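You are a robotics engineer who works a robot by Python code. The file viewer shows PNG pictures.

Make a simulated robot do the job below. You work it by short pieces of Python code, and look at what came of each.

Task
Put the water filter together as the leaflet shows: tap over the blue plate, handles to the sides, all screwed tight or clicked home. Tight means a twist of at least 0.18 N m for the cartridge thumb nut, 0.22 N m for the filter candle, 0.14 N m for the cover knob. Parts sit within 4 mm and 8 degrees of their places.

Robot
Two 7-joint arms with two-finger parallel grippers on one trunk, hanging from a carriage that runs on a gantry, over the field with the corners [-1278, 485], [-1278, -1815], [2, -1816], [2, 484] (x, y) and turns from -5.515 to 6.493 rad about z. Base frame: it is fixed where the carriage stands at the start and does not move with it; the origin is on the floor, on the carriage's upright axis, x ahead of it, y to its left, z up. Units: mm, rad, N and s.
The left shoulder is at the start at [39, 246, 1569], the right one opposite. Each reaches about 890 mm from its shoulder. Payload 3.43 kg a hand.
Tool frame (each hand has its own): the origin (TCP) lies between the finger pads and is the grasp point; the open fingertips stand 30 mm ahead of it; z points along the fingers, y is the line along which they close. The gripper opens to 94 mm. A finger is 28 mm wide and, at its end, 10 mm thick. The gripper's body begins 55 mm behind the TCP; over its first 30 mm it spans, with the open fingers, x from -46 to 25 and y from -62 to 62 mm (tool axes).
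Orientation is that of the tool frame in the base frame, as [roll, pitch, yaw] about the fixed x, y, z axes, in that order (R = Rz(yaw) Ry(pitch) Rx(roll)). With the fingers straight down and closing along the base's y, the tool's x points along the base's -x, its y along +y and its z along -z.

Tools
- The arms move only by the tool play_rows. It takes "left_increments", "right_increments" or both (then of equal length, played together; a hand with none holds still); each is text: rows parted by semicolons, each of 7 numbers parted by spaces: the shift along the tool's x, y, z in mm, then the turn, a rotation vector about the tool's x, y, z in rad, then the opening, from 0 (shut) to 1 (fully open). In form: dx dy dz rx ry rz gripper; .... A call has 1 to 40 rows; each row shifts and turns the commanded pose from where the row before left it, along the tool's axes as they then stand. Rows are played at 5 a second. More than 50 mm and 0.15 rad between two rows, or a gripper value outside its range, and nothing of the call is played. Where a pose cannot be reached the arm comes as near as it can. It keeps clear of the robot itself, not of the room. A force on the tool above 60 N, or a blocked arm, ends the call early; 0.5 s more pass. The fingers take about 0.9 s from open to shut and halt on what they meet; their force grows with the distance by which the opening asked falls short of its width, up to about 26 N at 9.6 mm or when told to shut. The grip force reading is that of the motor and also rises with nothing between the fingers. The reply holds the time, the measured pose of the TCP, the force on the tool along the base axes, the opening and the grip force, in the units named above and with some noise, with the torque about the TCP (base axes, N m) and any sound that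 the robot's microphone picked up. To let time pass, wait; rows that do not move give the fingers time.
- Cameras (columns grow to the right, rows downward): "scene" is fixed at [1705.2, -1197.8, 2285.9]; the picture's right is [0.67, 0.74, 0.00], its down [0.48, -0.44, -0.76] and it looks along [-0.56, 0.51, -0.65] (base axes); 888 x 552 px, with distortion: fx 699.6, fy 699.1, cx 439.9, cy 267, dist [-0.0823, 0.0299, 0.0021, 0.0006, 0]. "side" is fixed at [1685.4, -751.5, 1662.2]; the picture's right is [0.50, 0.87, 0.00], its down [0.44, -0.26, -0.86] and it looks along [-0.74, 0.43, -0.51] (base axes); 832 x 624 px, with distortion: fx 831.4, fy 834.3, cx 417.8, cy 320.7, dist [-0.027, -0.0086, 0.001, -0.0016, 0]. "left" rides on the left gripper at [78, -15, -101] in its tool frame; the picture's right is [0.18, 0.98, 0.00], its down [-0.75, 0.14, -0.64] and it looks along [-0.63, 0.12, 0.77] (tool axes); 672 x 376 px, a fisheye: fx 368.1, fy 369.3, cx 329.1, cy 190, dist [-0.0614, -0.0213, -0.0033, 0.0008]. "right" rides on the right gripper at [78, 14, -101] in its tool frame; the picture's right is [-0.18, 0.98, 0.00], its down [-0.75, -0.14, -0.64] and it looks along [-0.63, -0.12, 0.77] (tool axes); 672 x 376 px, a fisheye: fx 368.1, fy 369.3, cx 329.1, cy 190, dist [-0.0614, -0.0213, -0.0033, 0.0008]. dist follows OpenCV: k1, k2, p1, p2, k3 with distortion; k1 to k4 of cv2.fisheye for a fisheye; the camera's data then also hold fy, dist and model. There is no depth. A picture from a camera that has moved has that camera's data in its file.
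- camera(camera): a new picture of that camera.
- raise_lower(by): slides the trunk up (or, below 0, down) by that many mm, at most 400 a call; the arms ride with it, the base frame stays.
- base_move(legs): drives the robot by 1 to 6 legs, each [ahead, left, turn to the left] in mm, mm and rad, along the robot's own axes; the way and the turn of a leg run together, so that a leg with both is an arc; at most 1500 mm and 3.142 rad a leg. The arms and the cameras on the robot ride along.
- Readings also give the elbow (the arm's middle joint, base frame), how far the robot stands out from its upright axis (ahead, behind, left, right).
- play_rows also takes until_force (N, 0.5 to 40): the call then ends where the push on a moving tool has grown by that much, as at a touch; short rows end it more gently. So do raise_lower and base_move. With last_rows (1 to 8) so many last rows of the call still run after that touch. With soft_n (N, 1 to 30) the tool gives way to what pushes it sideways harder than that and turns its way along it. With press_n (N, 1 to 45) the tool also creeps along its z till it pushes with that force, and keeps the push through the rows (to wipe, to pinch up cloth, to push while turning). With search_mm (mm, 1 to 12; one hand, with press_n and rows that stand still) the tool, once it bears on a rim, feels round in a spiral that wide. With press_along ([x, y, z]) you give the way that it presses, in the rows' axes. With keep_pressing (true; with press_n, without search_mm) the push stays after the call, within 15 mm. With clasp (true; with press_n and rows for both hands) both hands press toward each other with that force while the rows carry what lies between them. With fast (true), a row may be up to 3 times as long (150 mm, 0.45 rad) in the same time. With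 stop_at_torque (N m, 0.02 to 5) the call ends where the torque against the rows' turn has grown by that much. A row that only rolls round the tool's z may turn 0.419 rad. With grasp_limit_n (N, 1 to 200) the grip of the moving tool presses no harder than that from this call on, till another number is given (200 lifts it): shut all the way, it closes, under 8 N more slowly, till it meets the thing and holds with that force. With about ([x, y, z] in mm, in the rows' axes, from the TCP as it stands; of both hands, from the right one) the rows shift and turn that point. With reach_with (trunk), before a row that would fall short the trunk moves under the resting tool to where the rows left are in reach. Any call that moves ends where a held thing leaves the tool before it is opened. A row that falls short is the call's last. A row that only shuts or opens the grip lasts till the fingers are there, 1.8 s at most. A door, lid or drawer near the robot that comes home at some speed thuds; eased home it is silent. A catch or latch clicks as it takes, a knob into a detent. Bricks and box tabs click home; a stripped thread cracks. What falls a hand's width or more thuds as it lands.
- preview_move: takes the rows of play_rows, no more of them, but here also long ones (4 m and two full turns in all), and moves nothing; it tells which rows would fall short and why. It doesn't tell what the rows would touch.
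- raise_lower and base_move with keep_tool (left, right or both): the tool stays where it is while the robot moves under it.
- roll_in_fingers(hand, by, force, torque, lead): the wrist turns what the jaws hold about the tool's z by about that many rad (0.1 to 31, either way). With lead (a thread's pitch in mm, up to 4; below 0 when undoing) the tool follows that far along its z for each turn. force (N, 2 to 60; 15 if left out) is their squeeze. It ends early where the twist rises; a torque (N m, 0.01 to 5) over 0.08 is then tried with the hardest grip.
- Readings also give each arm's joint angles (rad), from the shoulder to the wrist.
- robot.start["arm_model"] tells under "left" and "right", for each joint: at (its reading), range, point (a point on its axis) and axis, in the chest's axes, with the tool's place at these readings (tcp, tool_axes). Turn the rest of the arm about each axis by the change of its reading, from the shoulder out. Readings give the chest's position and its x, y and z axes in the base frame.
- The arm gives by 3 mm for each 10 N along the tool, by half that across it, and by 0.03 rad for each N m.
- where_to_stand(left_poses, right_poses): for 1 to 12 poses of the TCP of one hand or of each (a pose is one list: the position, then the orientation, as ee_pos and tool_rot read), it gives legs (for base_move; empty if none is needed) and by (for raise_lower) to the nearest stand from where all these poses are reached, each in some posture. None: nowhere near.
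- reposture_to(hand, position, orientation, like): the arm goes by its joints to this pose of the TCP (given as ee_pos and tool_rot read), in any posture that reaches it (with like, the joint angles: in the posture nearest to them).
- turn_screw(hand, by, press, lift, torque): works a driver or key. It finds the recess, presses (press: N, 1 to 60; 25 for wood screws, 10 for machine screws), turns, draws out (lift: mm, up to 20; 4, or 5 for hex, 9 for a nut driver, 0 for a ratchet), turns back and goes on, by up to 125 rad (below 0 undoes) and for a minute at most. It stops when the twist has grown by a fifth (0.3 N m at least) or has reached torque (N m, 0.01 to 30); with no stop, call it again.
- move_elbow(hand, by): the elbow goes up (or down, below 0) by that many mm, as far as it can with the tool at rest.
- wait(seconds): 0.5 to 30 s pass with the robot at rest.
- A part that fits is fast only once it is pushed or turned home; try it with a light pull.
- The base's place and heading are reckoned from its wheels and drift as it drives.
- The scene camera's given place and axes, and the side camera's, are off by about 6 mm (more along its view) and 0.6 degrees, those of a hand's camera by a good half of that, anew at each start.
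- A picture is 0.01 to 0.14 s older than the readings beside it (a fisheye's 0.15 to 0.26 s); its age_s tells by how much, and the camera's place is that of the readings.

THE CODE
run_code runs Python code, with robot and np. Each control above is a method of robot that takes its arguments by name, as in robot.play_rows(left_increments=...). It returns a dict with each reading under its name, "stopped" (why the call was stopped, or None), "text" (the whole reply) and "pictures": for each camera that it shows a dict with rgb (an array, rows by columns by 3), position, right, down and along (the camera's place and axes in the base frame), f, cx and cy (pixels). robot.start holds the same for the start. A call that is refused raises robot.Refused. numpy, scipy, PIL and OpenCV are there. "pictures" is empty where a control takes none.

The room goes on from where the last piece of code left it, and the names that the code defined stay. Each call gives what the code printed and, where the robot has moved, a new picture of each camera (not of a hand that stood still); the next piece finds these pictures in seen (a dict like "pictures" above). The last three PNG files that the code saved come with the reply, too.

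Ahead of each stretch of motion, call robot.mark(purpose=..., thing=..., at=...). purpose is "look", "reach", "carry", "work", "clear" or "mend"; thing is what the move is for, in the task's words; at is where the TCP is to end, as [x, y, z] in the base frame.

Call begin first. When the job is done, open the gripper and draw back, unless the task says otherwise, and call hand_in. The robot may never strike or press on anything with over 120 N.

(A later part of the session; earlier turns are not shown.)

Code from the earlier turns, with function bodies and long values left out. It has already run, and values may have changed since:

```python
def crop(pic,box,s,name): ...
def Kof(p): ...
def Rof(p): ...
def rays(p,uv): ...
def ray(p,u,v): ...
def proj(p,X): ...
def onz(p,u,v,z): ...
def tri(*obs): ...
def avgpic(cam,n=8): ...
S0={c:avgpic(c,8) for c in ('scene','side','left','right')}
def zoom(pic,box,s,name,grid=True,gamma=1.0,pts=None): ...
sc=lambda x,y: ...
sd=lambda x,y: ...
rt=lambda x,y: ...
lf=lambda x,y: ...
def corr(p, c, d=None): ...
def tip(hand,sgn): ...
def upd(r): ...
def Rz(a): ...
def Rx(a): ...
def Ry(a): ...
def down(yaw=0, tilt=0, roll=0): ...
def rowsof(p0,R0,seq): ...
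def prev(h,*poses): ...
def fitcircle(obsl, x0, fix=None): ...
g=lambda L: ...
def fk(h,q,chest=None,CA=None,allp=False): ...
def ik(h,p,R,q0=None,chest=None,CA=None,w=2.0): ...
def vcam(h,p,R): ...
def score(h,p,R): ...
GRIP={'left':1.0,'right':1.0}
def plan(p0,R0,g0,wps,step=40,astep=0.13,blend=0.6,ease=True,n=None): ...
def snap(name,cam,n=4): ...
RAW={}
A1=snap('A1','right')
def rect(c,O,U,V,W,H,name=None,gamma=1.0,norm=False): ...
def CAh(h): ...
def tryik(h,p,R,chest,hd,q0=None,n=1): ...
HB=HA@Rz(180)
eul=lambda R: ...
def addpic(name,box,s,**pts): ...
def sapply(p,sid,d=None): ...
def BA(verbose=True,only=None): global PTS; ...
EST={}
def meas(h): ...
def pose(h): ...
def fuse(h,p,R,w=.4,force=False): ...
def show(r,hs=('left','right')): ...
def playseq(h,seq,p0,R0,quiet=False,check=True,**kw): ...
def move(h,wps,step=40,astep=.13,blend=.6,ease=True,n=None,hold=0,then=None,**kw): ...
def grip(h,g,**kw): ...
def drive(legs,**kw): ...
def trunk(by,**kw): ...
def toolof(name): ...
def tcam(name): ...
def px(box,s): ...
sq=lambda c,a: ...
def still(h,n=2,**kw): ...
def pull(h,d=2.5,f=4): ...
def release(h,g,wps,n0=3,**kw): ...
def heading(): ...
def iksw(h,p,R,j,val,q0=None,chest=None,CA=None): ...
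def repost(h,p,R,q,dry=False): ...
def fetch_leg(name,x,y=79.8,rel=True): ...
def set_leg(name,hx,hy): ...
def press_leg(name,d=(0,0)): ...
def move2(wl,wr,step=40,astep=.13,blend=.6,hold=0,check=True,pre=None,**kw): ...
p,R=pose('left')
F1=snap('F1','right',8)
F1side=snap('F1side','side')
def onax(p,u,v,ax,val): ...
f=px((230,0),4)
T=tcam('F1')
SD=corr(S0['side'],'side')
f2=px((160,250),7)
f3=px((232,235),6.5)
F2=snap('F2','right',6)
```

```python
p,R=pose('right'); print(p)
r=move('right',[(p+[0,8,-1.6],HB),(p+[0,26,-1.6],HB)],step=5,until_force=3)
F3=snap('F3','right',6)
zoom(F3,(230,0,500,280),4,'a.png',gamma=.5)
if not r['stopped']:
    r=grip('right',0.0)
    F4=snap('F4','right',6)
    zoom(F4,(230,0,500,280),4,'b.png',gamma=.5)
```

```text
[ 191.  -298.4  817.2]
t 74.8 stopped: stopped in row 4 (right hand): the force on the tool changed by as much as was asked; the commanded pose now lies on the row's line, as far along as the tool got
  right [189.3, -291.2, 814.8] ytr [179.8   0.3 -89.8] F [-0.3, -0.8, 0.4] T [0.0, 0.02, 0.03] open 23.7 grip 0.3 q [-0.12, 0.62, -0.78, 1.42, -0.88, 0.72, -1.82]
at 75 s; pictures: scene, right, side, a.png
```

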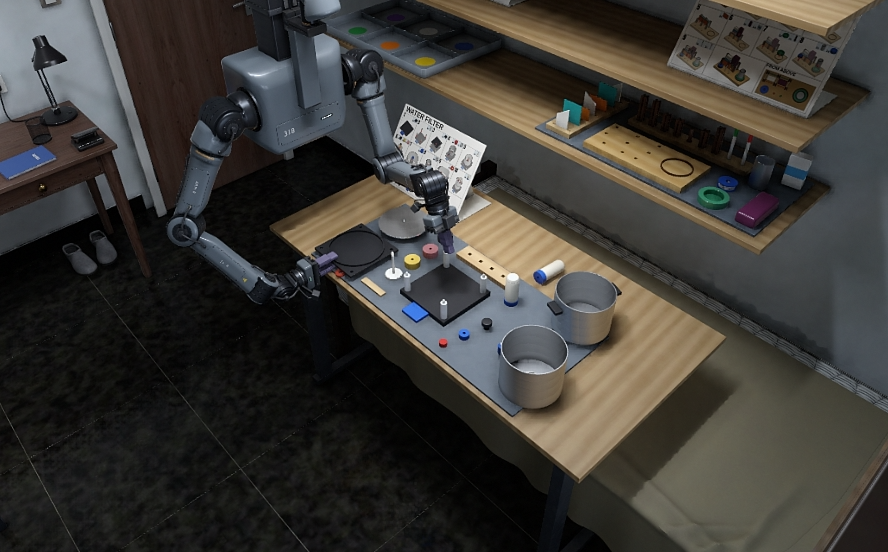

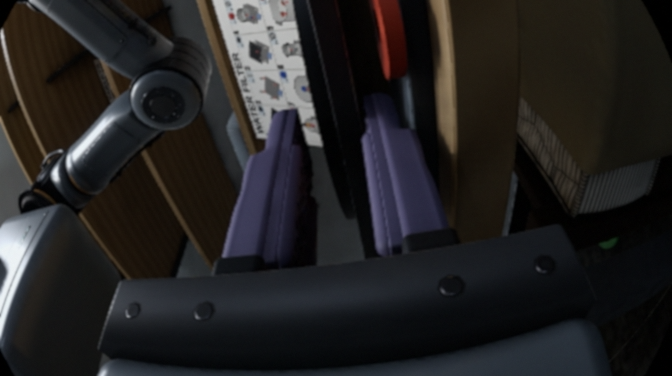

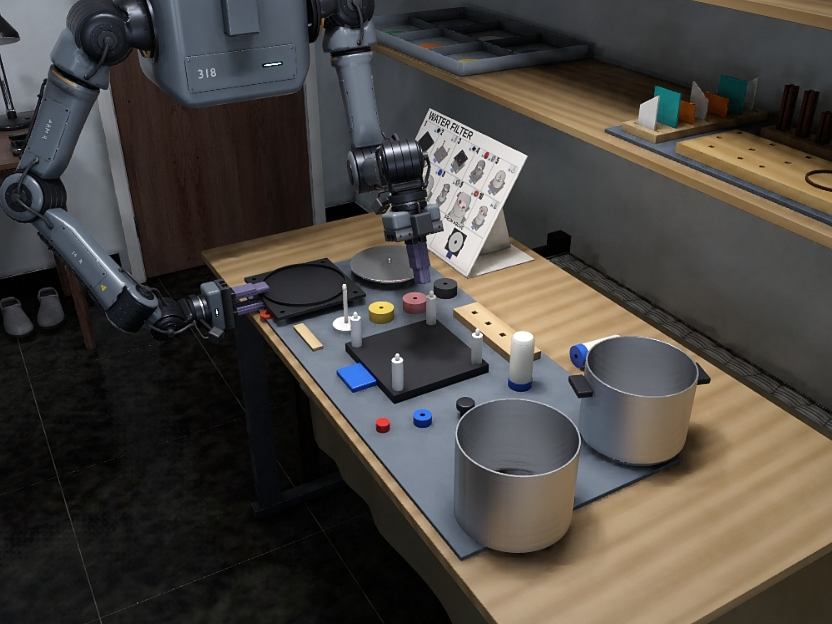

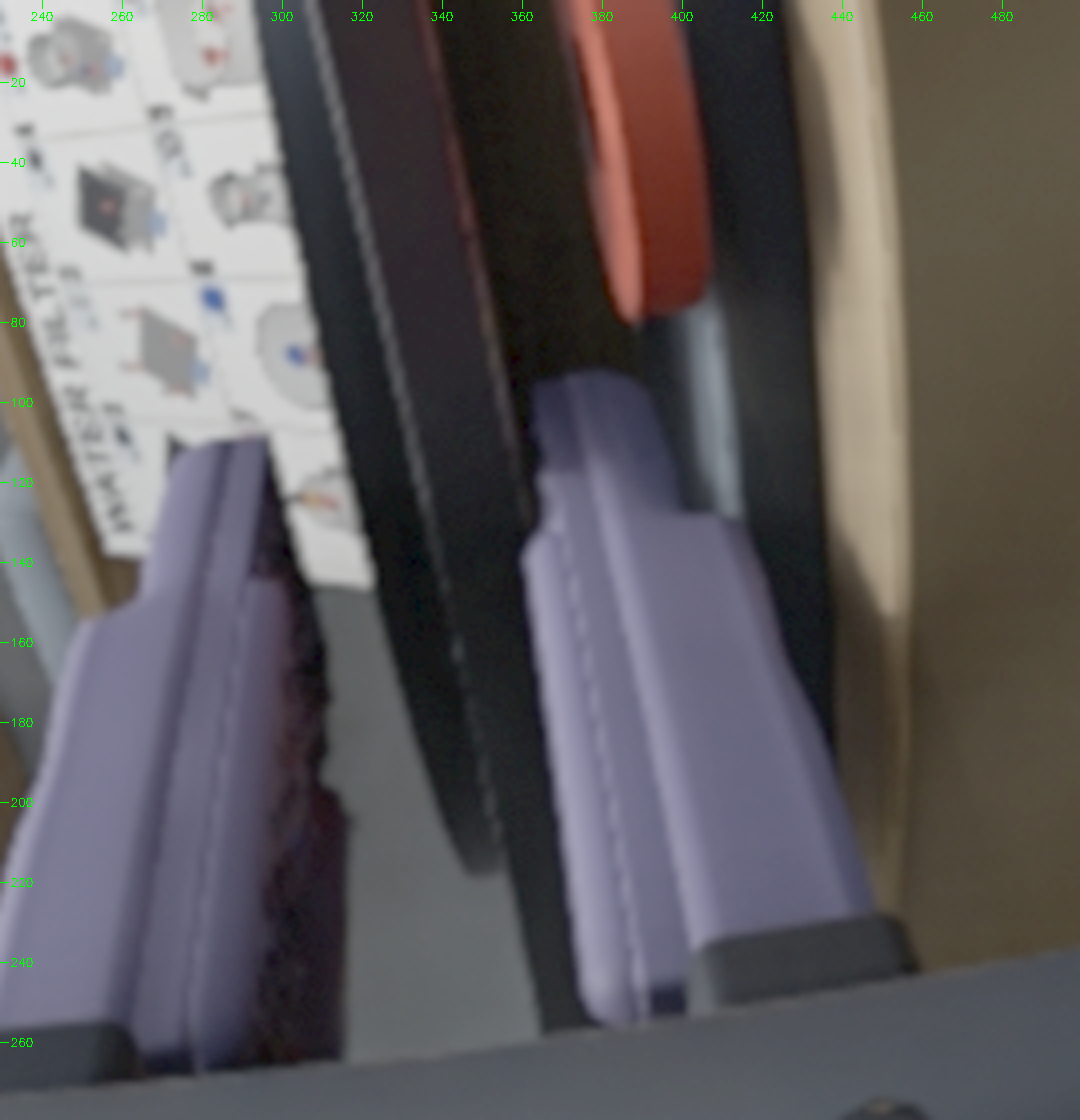

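```python
p,R=pose('right'); print(p)
r=move('right',[(p+[0,-0.5,2.0],HB)],n=1,hold=1,quiet=True)
r=move('right',[(p+[0,16,2.0],HB)],step=4,until_force=3)
F3=snap('F3','right',6)
zoom(F3,(230,0,500,280),4,'a.png',gamma=.5)
zoom(snap('F3s','side'),(160,250,380,350),6,'b.png',gamma=.6)
```

```text
[ 189.3 -291.2  814.8]
t 76.7 stopped: stopped in row 4 (right hand): the force on the tool changed by as much as was asked; the commanded pose now lies on the row's line, as far along as the tool got
  right [191.1, -283.2, 816.2] ytr [-179.8   -0.3  -90. ] F [0.4, -0.3, -0.1] T [0.01, -0.02, -0.01] open 24.3 grip 0.0 q [-0.11, 0.61, -0.78, 1.42, -0.87, 0.7, -1.83]
at 77 s; pictures: scene, right, side, a.png, b.png
```

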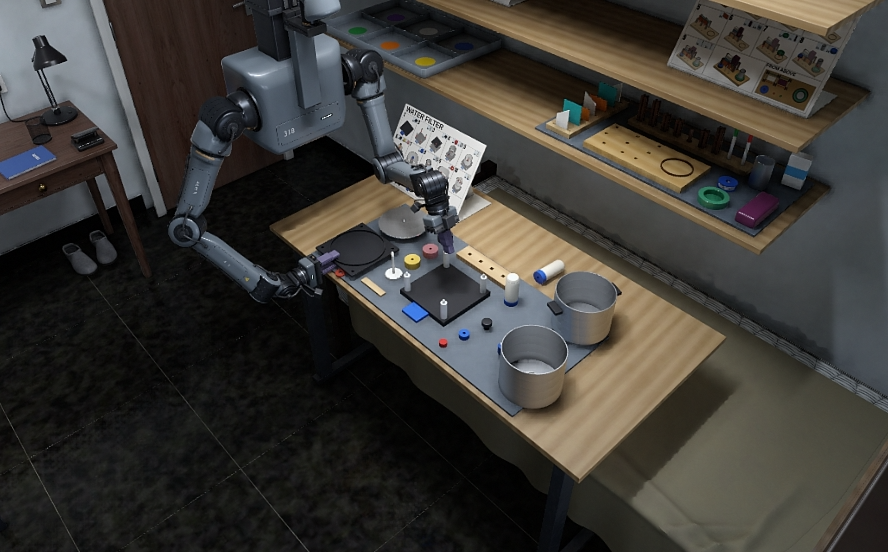

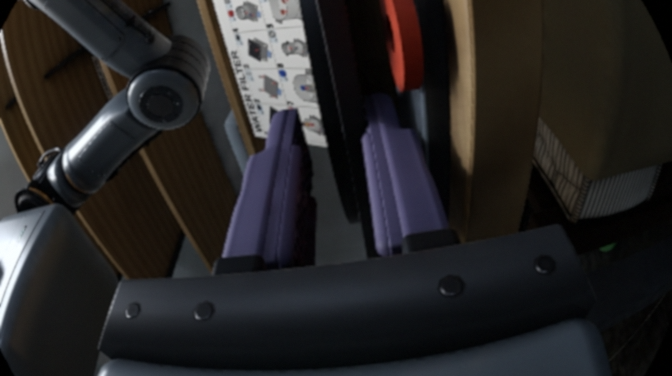

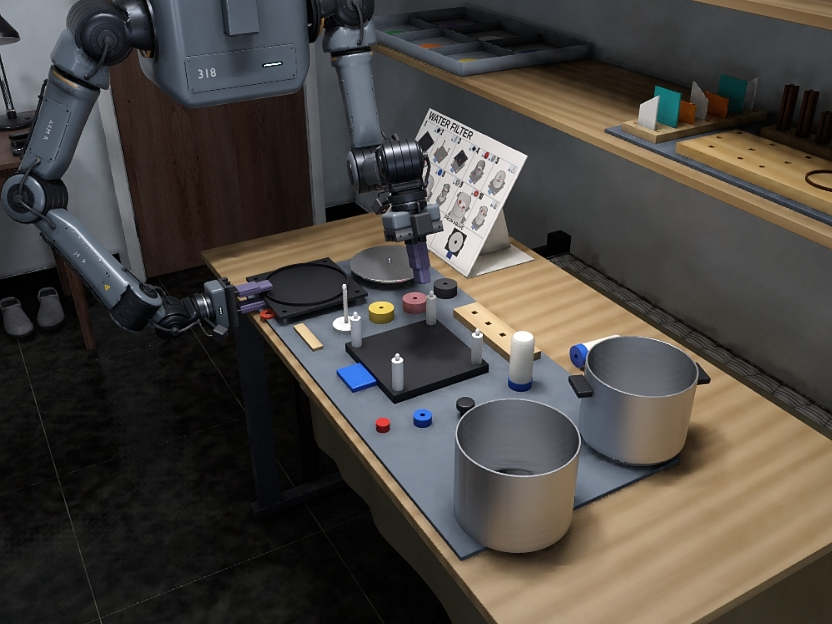

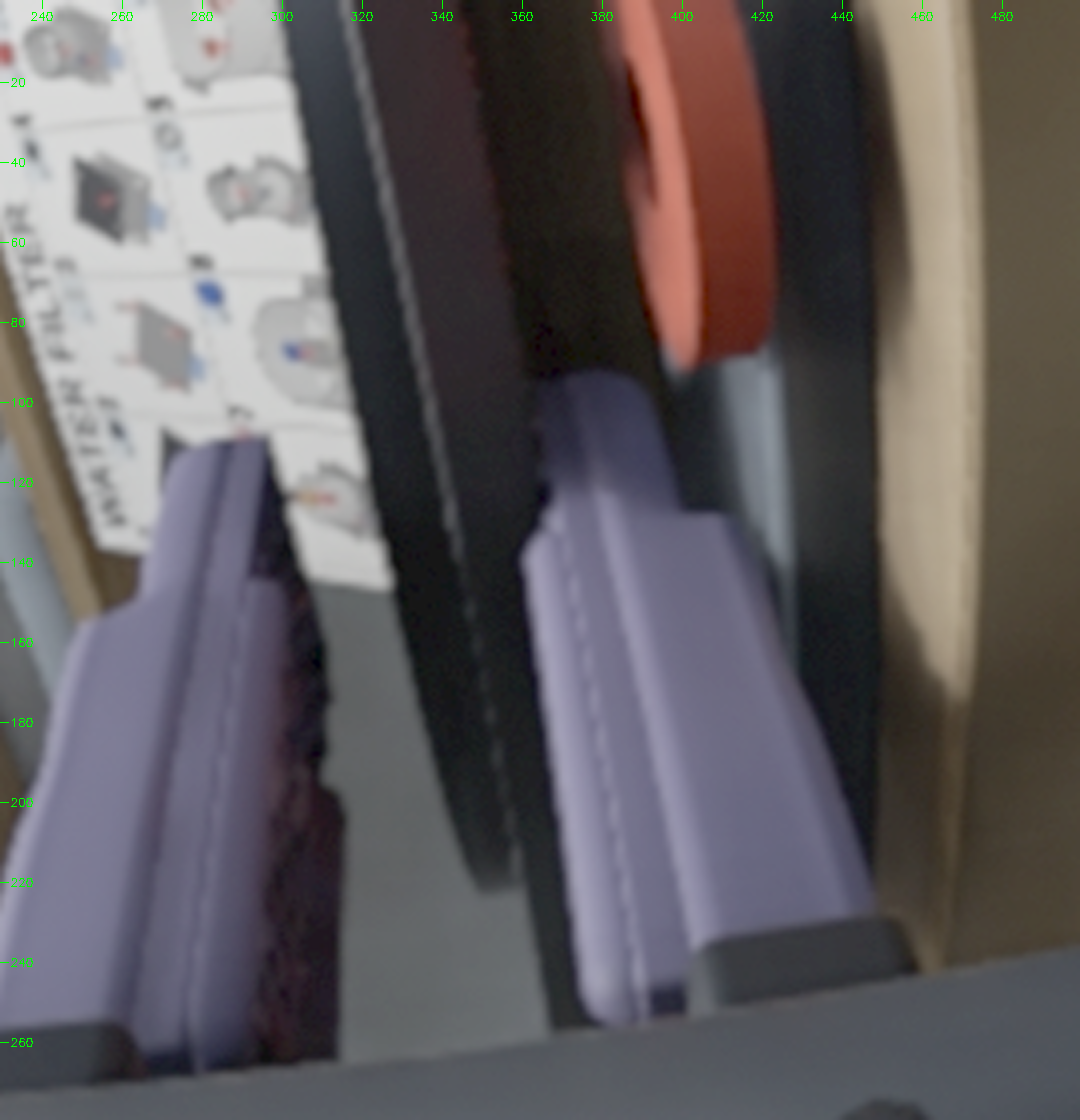

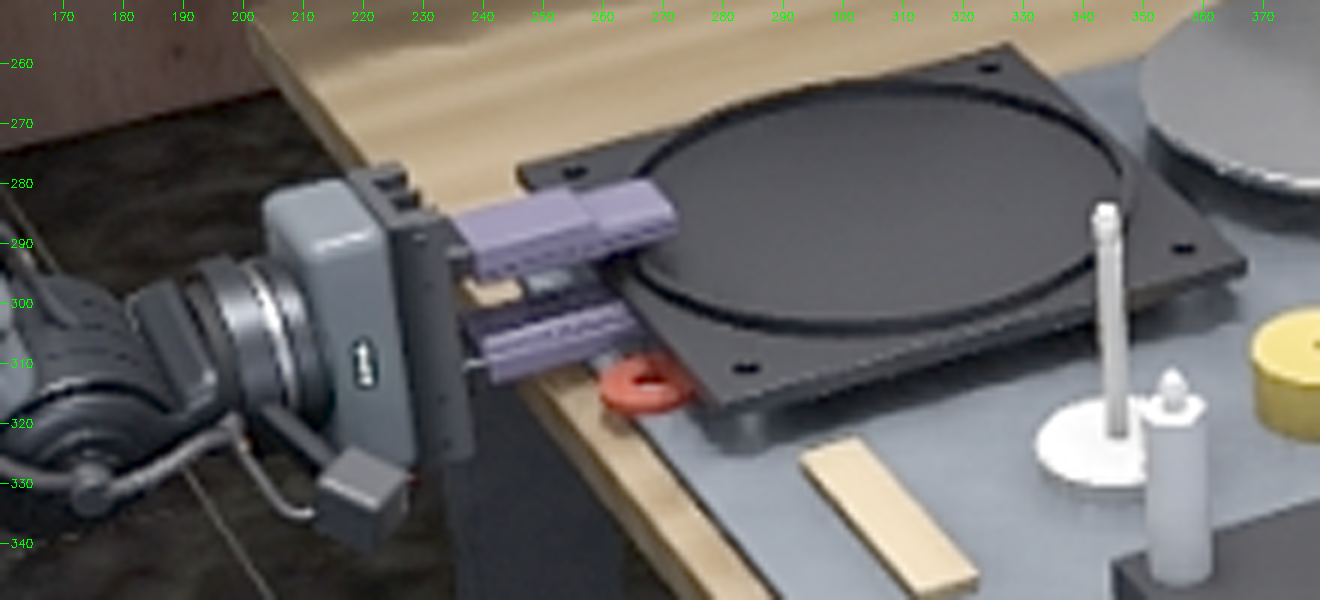

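```python
f2=px((160,250),6)
for u in [(573,172),(990,68),(1183,248),(746,368)]: print(onz(SD,*f2(*u),810.5))
print(toolof('F3')[0],pose('right')[0])
f=px((230,0),4); T=tcam('F3')
for n,u,zz in [('edge top',(415,350),13),('edge bot',(520,330),13),('mat top',(792,500),-7),('mat bot',(880,500),-7)]:
    print(n,onax(T,*f(*u),2,zz))
```

```text
[ 108.3 -256.5  810.5]
[107.2 -89.1 810.5]
[271.8 -88.8 810.5]
[ 273.8 -255.7  810.5]
[ 190.7 -283.7  817. ] [ 191.1 -283.2  816.2]
edge top [26.7  5.5 13. ]
edge bot [27.  14.1 13. ]
mat top [19.7 31.4 -7. ]
mat bot [18.8 38.  -7. ]
at 77 s; pictures: none, as the robot has not moved
```

```python
p,R=pose('right')
r=move('right',[(p+[-.5,0,-1.4],HB)],n=1,hold=1,quiet=True)
r=move('right',[(p+[-.5,11,-1.4],HB)],step=3,until_force=4)
F3=snap('F3','right',6)
zoom(F3,(230,0,500,280),4,'a.png',gamma=.5)
zoom(snap('F3s','side'),(160,250,380,350),6,'b.png',gamma=.6)
```

```text
t 78.5 stopped: stopped in row 4 (right hand): the force on the tool changed by as much as was asked; the commanded pose now lies on the row's line, as far along as the tool got
  right [189.2, -282.3, 814.5] ytr [179.8  -0.  -90.3] F [0.0, 2.2, 2.8] T [0.01, 0.0, -0.01] open 23.6 grip 0.1 q [-0.12, 0.6, -0.78, 1.42, -0.87, 0.71, -1.82]
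at 79 s; pictures: scene, side, a.png, b.png
```

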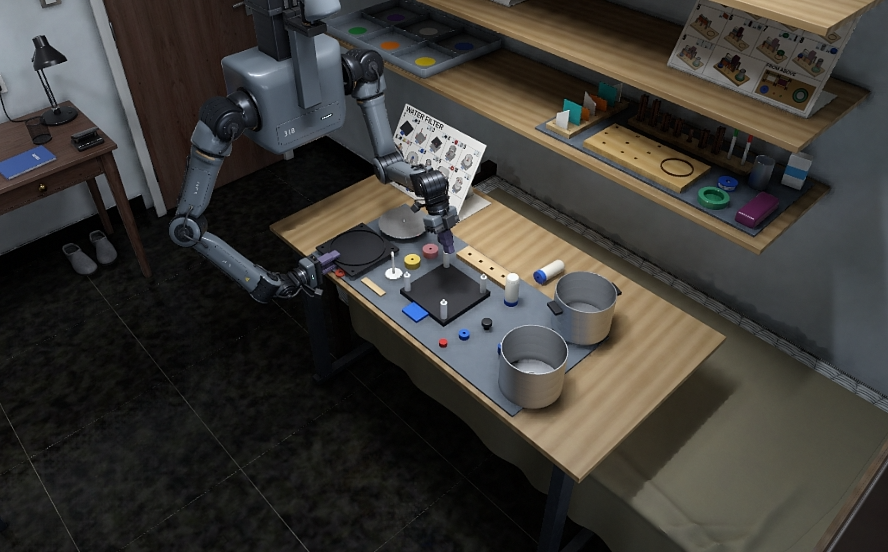

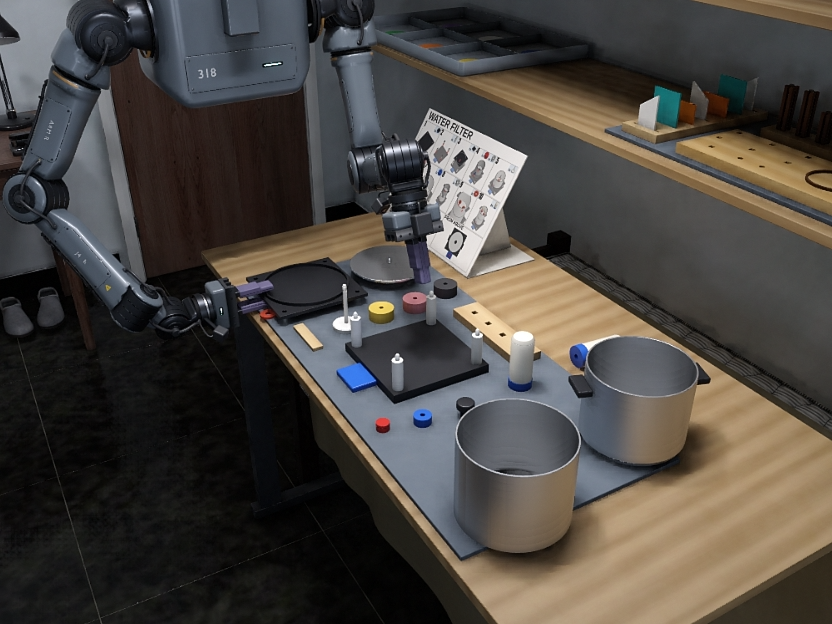

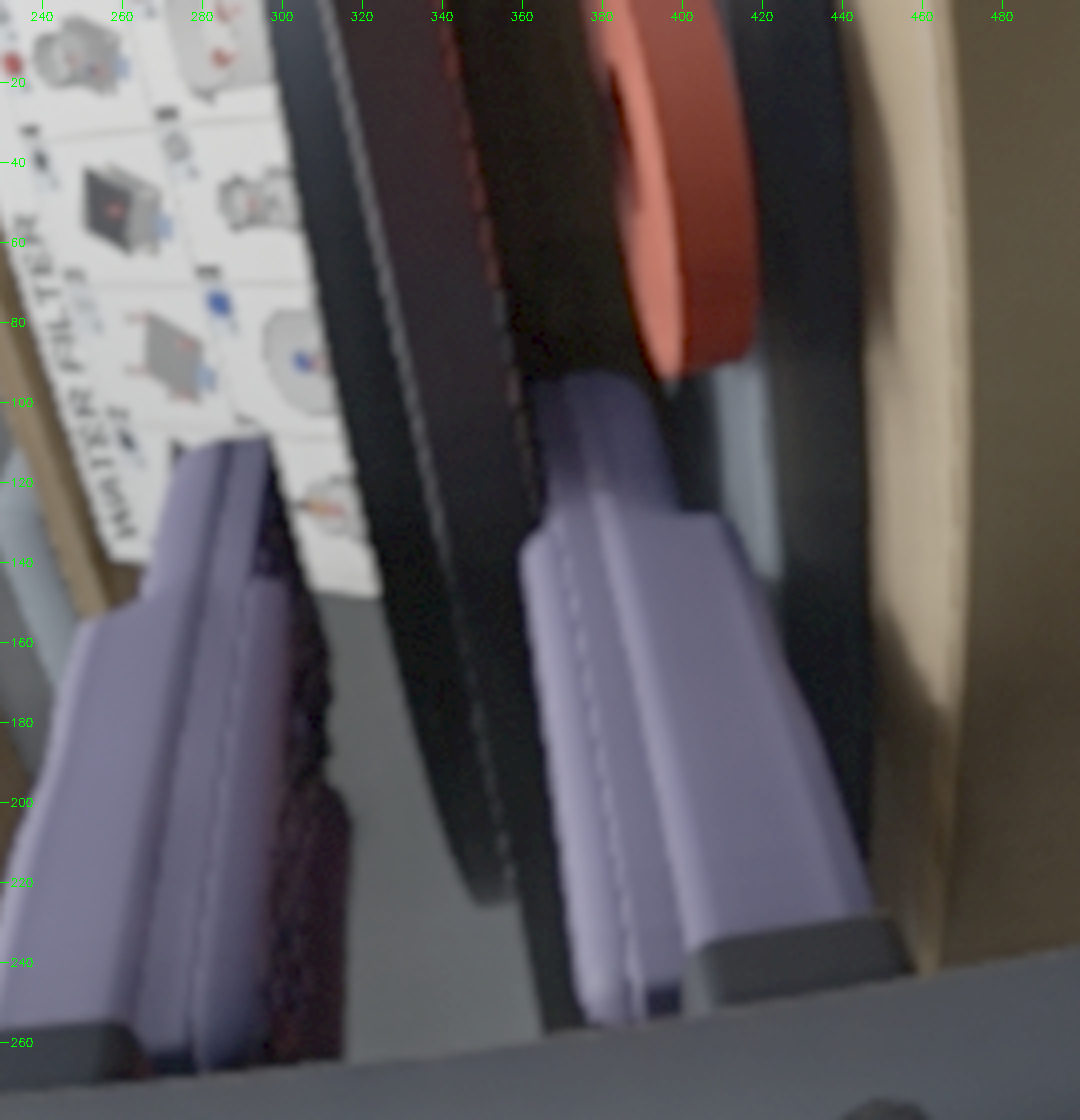

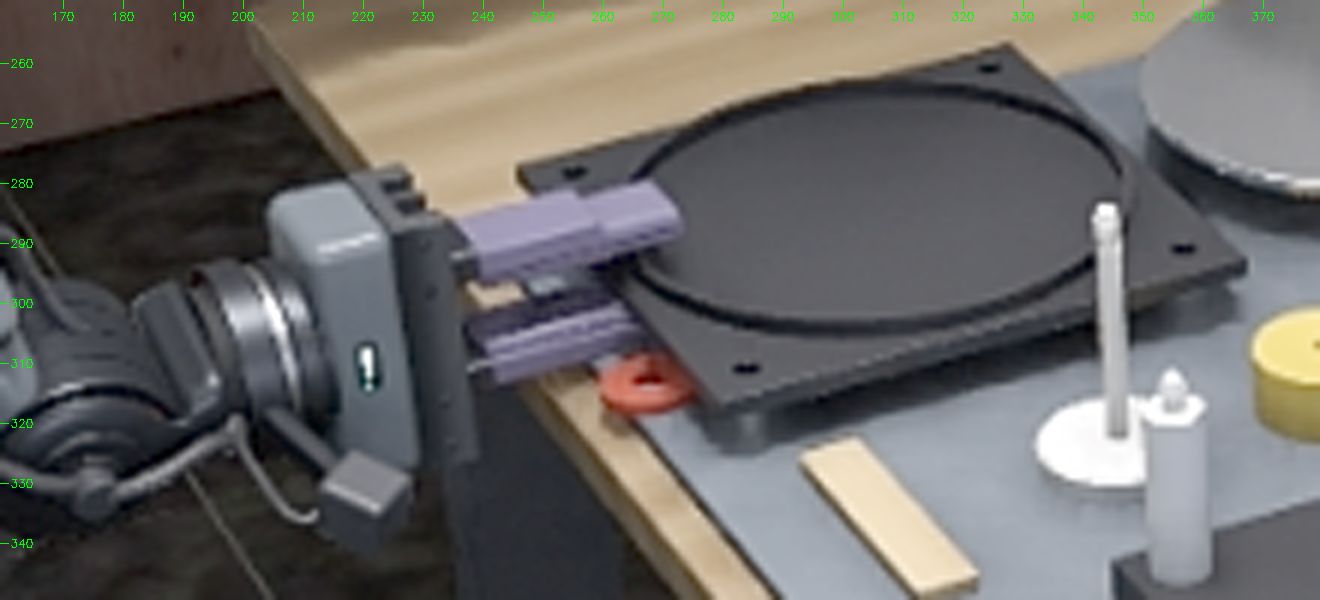

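```python
p,R=pose('right')
r=move('right',[(p+[0,10,0.5],HB)],step=4,until_force=12)
F3=snap('F3','right',6); zoom(F3,(230,0,500,280),4,'a.png',gamma=.5)
zoom(snap('F3s','side'),(160,250,380,350),6,'b.png',gamma=.6)
```

```text
t 79.9 stopped: None
  right [190.5, -276.4, 816.7] ytr [-179.9    0.2  -89.5] F [-0.5, -3.9, 3.0] T [-0.09, -0.09, -0.04] open 23.2 grip 0.0 q [-0.11, 0.59, -0.79, 1.43, -0.86, 0.68, -1.81]
at 80 s; pictures: scene, right, side, a.png, b.png
```

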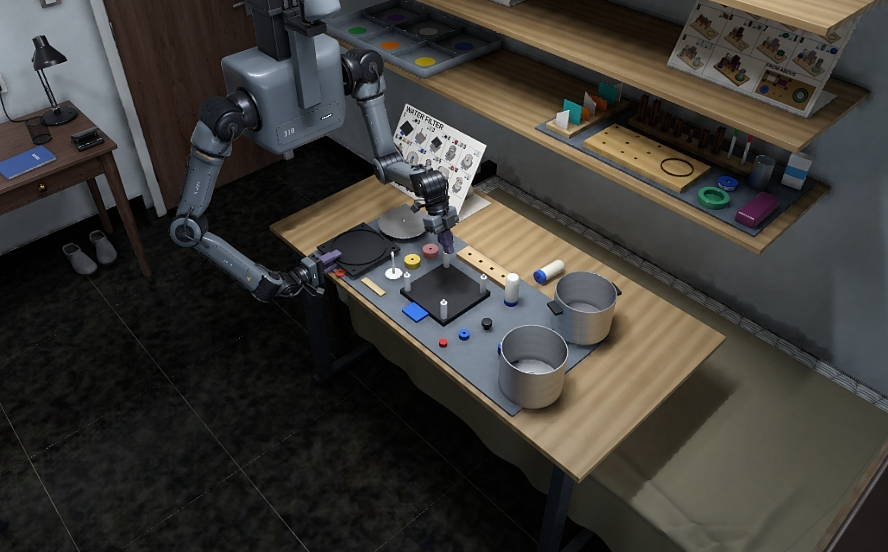

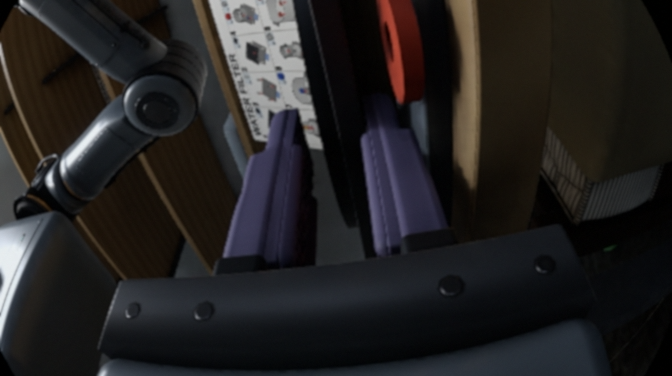

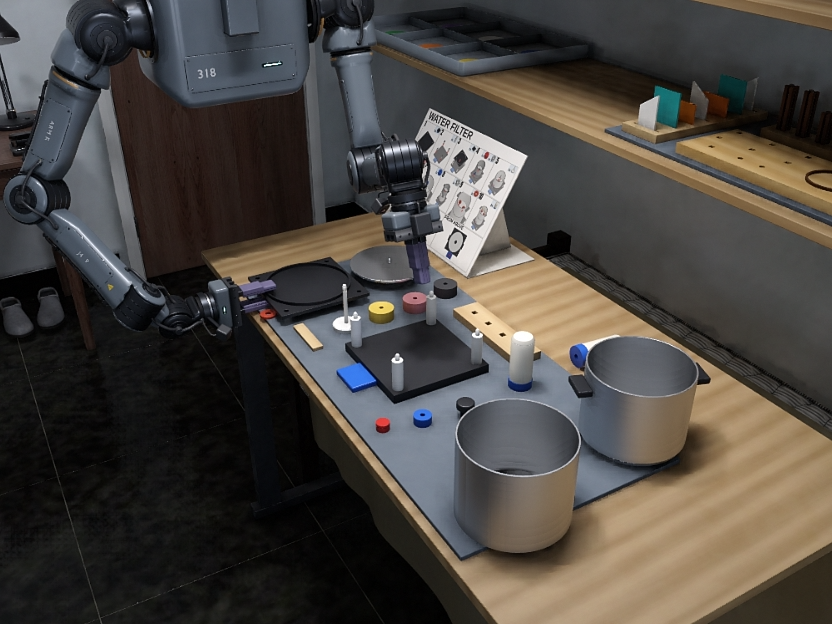

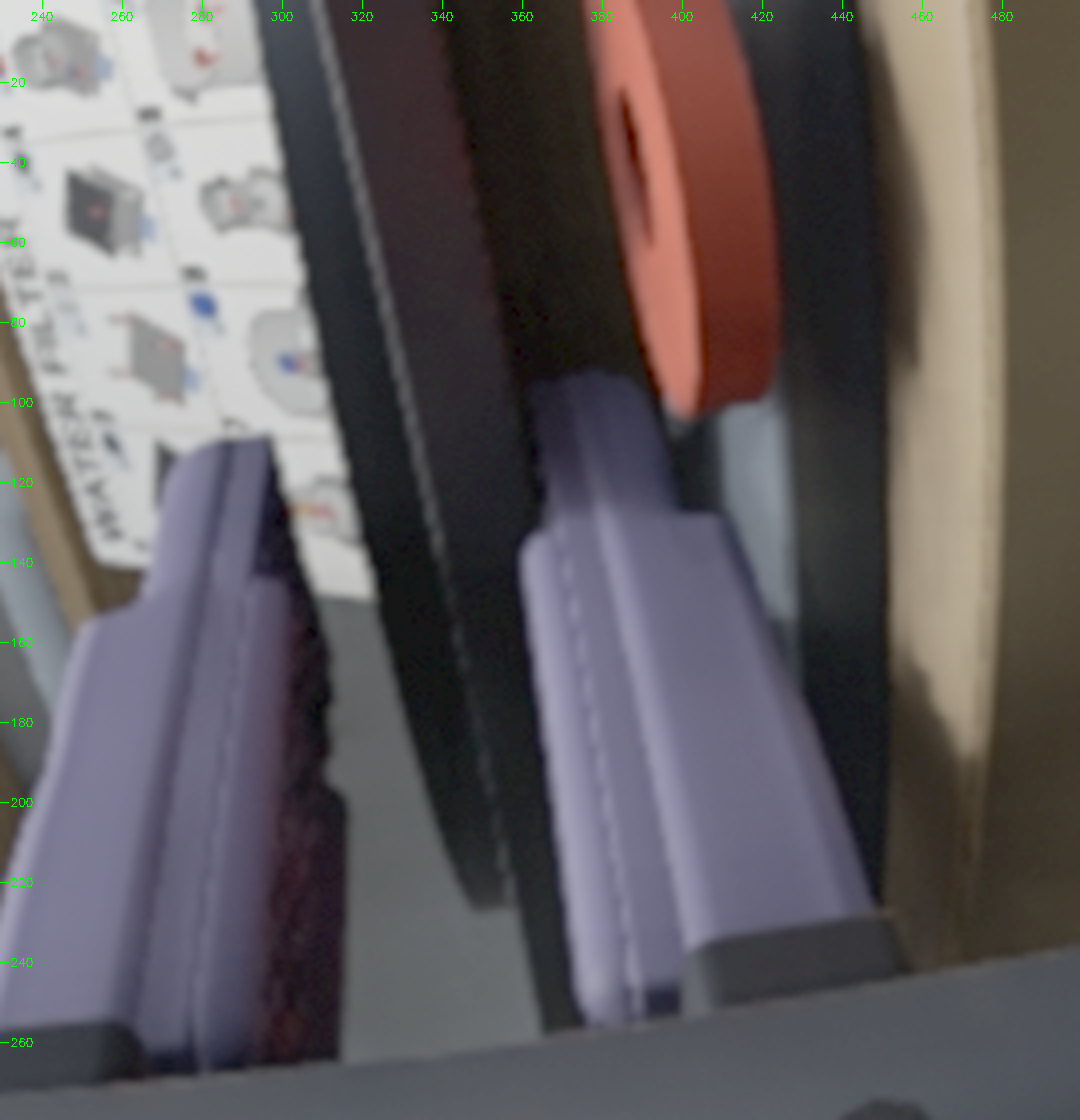

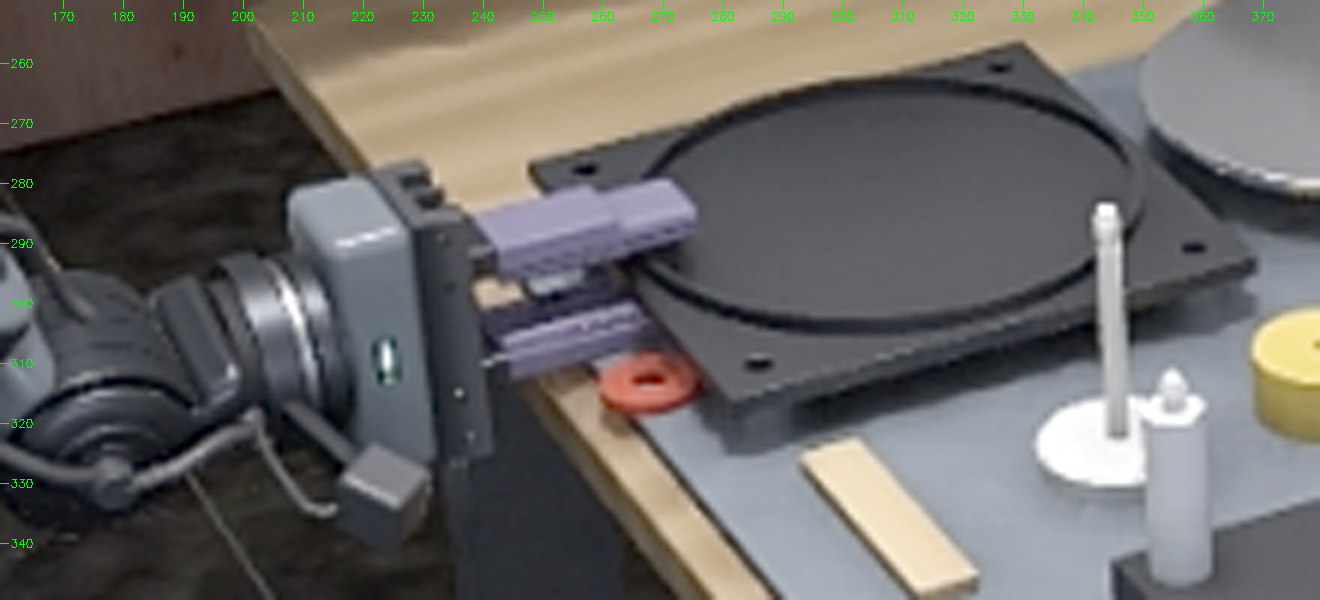

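```python
f=px((230,0),4)
for nm,bl,mt in [('F1',(545,250),(572,250)),('F2',(640,340),(737,340)),('F3',(662,380),(795,400))]:
    c=corr(RAW[nm],'right'); z=onax(c,*f(*mt),1,-290)[2]; print(nm,z,onax(c,*f(*bl),2,z))
r=grip('right',0.0)
F4=snap('F4','right',6); zoom(F4,(230,0,500,280),4,'a.png',gamma=.45)
zoom(snap('F4s','side'),(160,250,380,350),6,'b.png',gamma=.6)
```

```text
F1 785.1782735950544 [ 173.9 -207.6  785.2]
F2 784.7231308900017 [ 177.5 -205.6  784.7]
F3 786.1868407358975 [ 187.9 -216.6  786.2]
t 80.7 stopped: None
  right [189.3, -273.2, 815.0] ytr [-179.9    0.2  -89.2] F [0.1, 0.0, -0.3] T [-0.24, 0.01, -0.02] open 14.7 grip 25.9 q [-0.11, 0.59, -0.79, 1.43, -0.86, 0.67, -1.81]
  > left_mean force: [-0.21, -0.23, 0.1]
  > right_mean force: [-0.17, -1.86, 1.53]
at 81 s; pictures: scene, right, side, a.png, b.png
```

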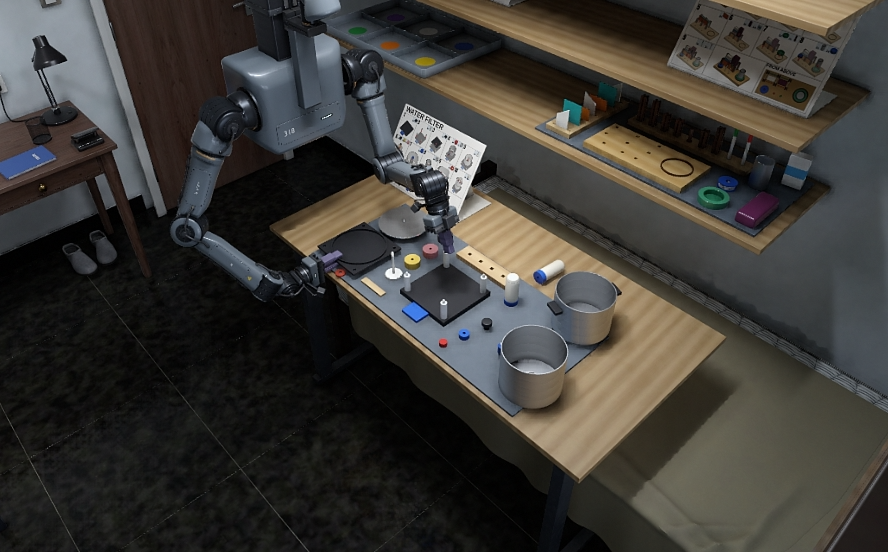

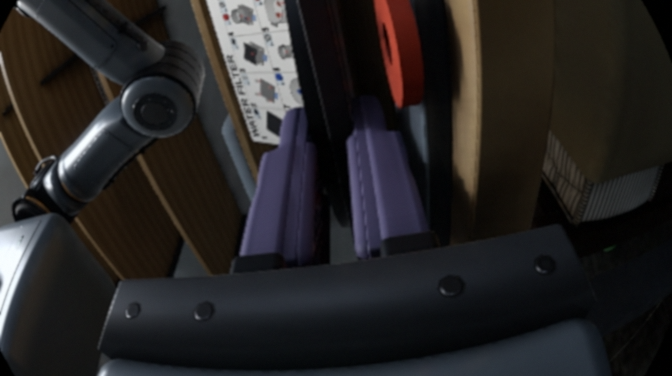

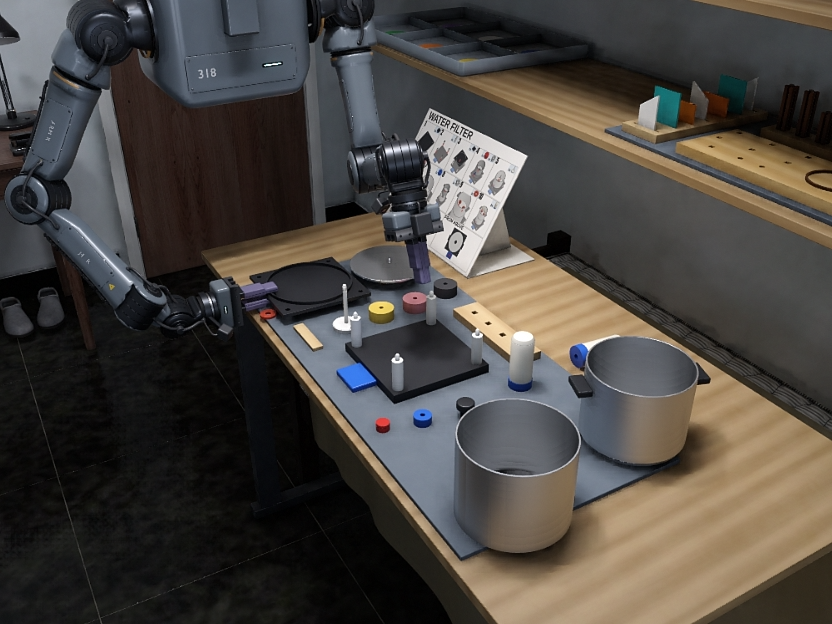

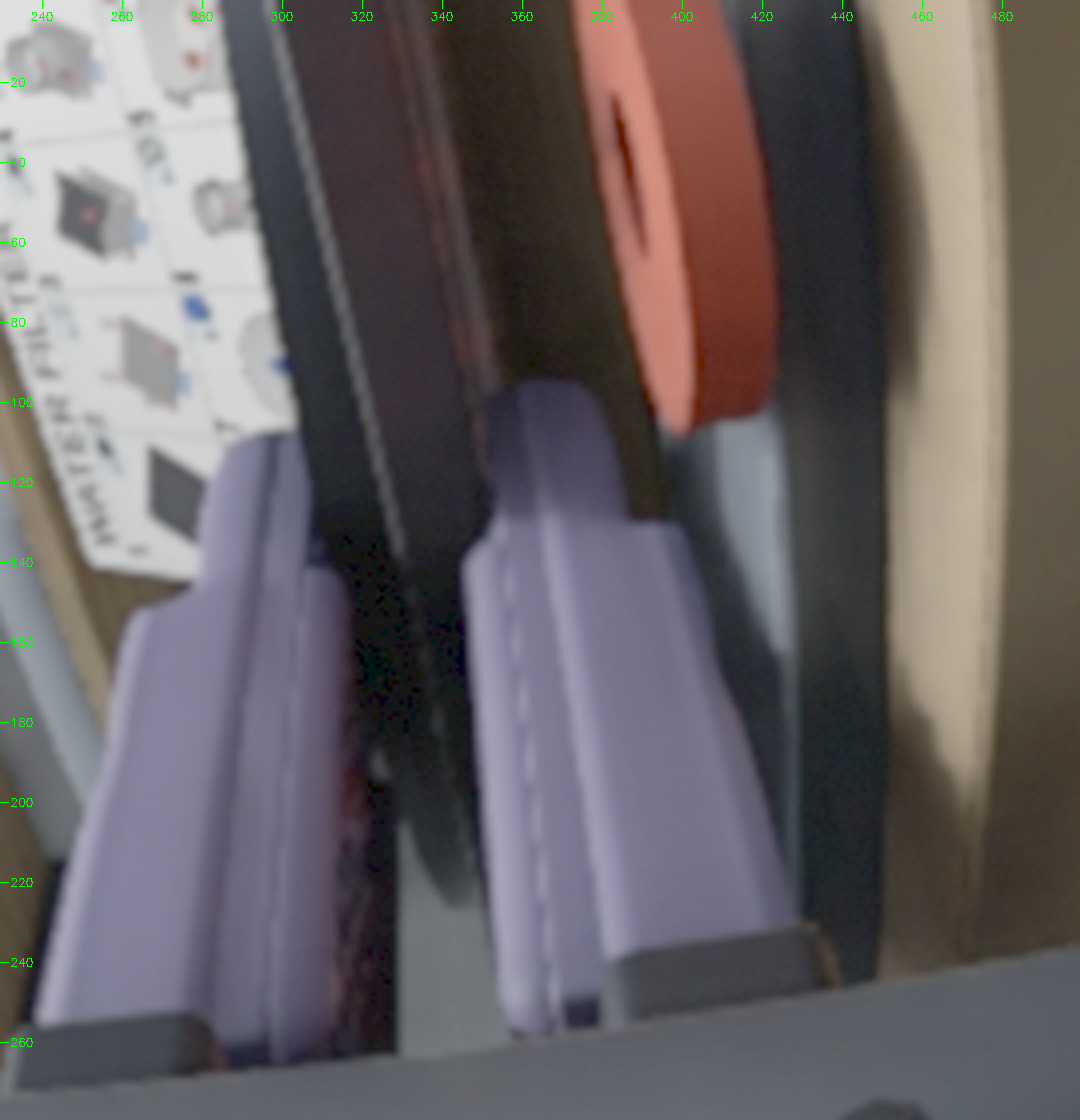

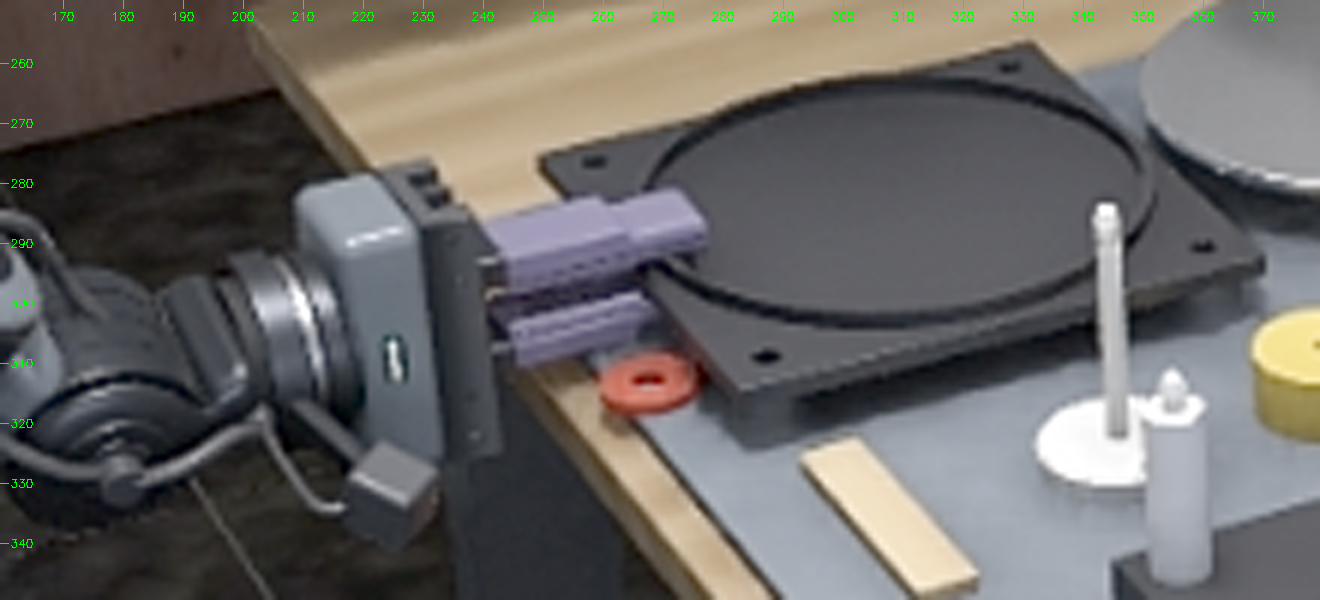

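```python
robot.mark(purpose='carry',thing='stand top',at=[542.5,-209,875])
p,R=pose('right')
r=move('right',[(p+[0,-3,15],HB)],step=4,hold=3)
zoom(snap('F5s','side'),(160,240,380,350),6,'b.png',gamma=.6)
F5=snap('F5','right',6); zoom(F5,(230,0,500,280),4,'a.png',gamma=.45)
```

```text
t 82.6 stopped: None
  right [189.7, -273.6, 830.2] ytr [-179.9   -0.   -90.3] F [-0.1, -0.3, -1.5] T [-0.36, -0.04, 0.02] open 14.8 grip 26.1 q [-0.13, 0.61, -0.76, 1.48, -0.86, 0.68, -1.79]
  > left_mean force: [0.07, -0.03, -0.09]
  > right_mean force: [-0.38, 0.0, -3.18]
at 83 s; pictures: scene, right, side, b.png, a.png
```

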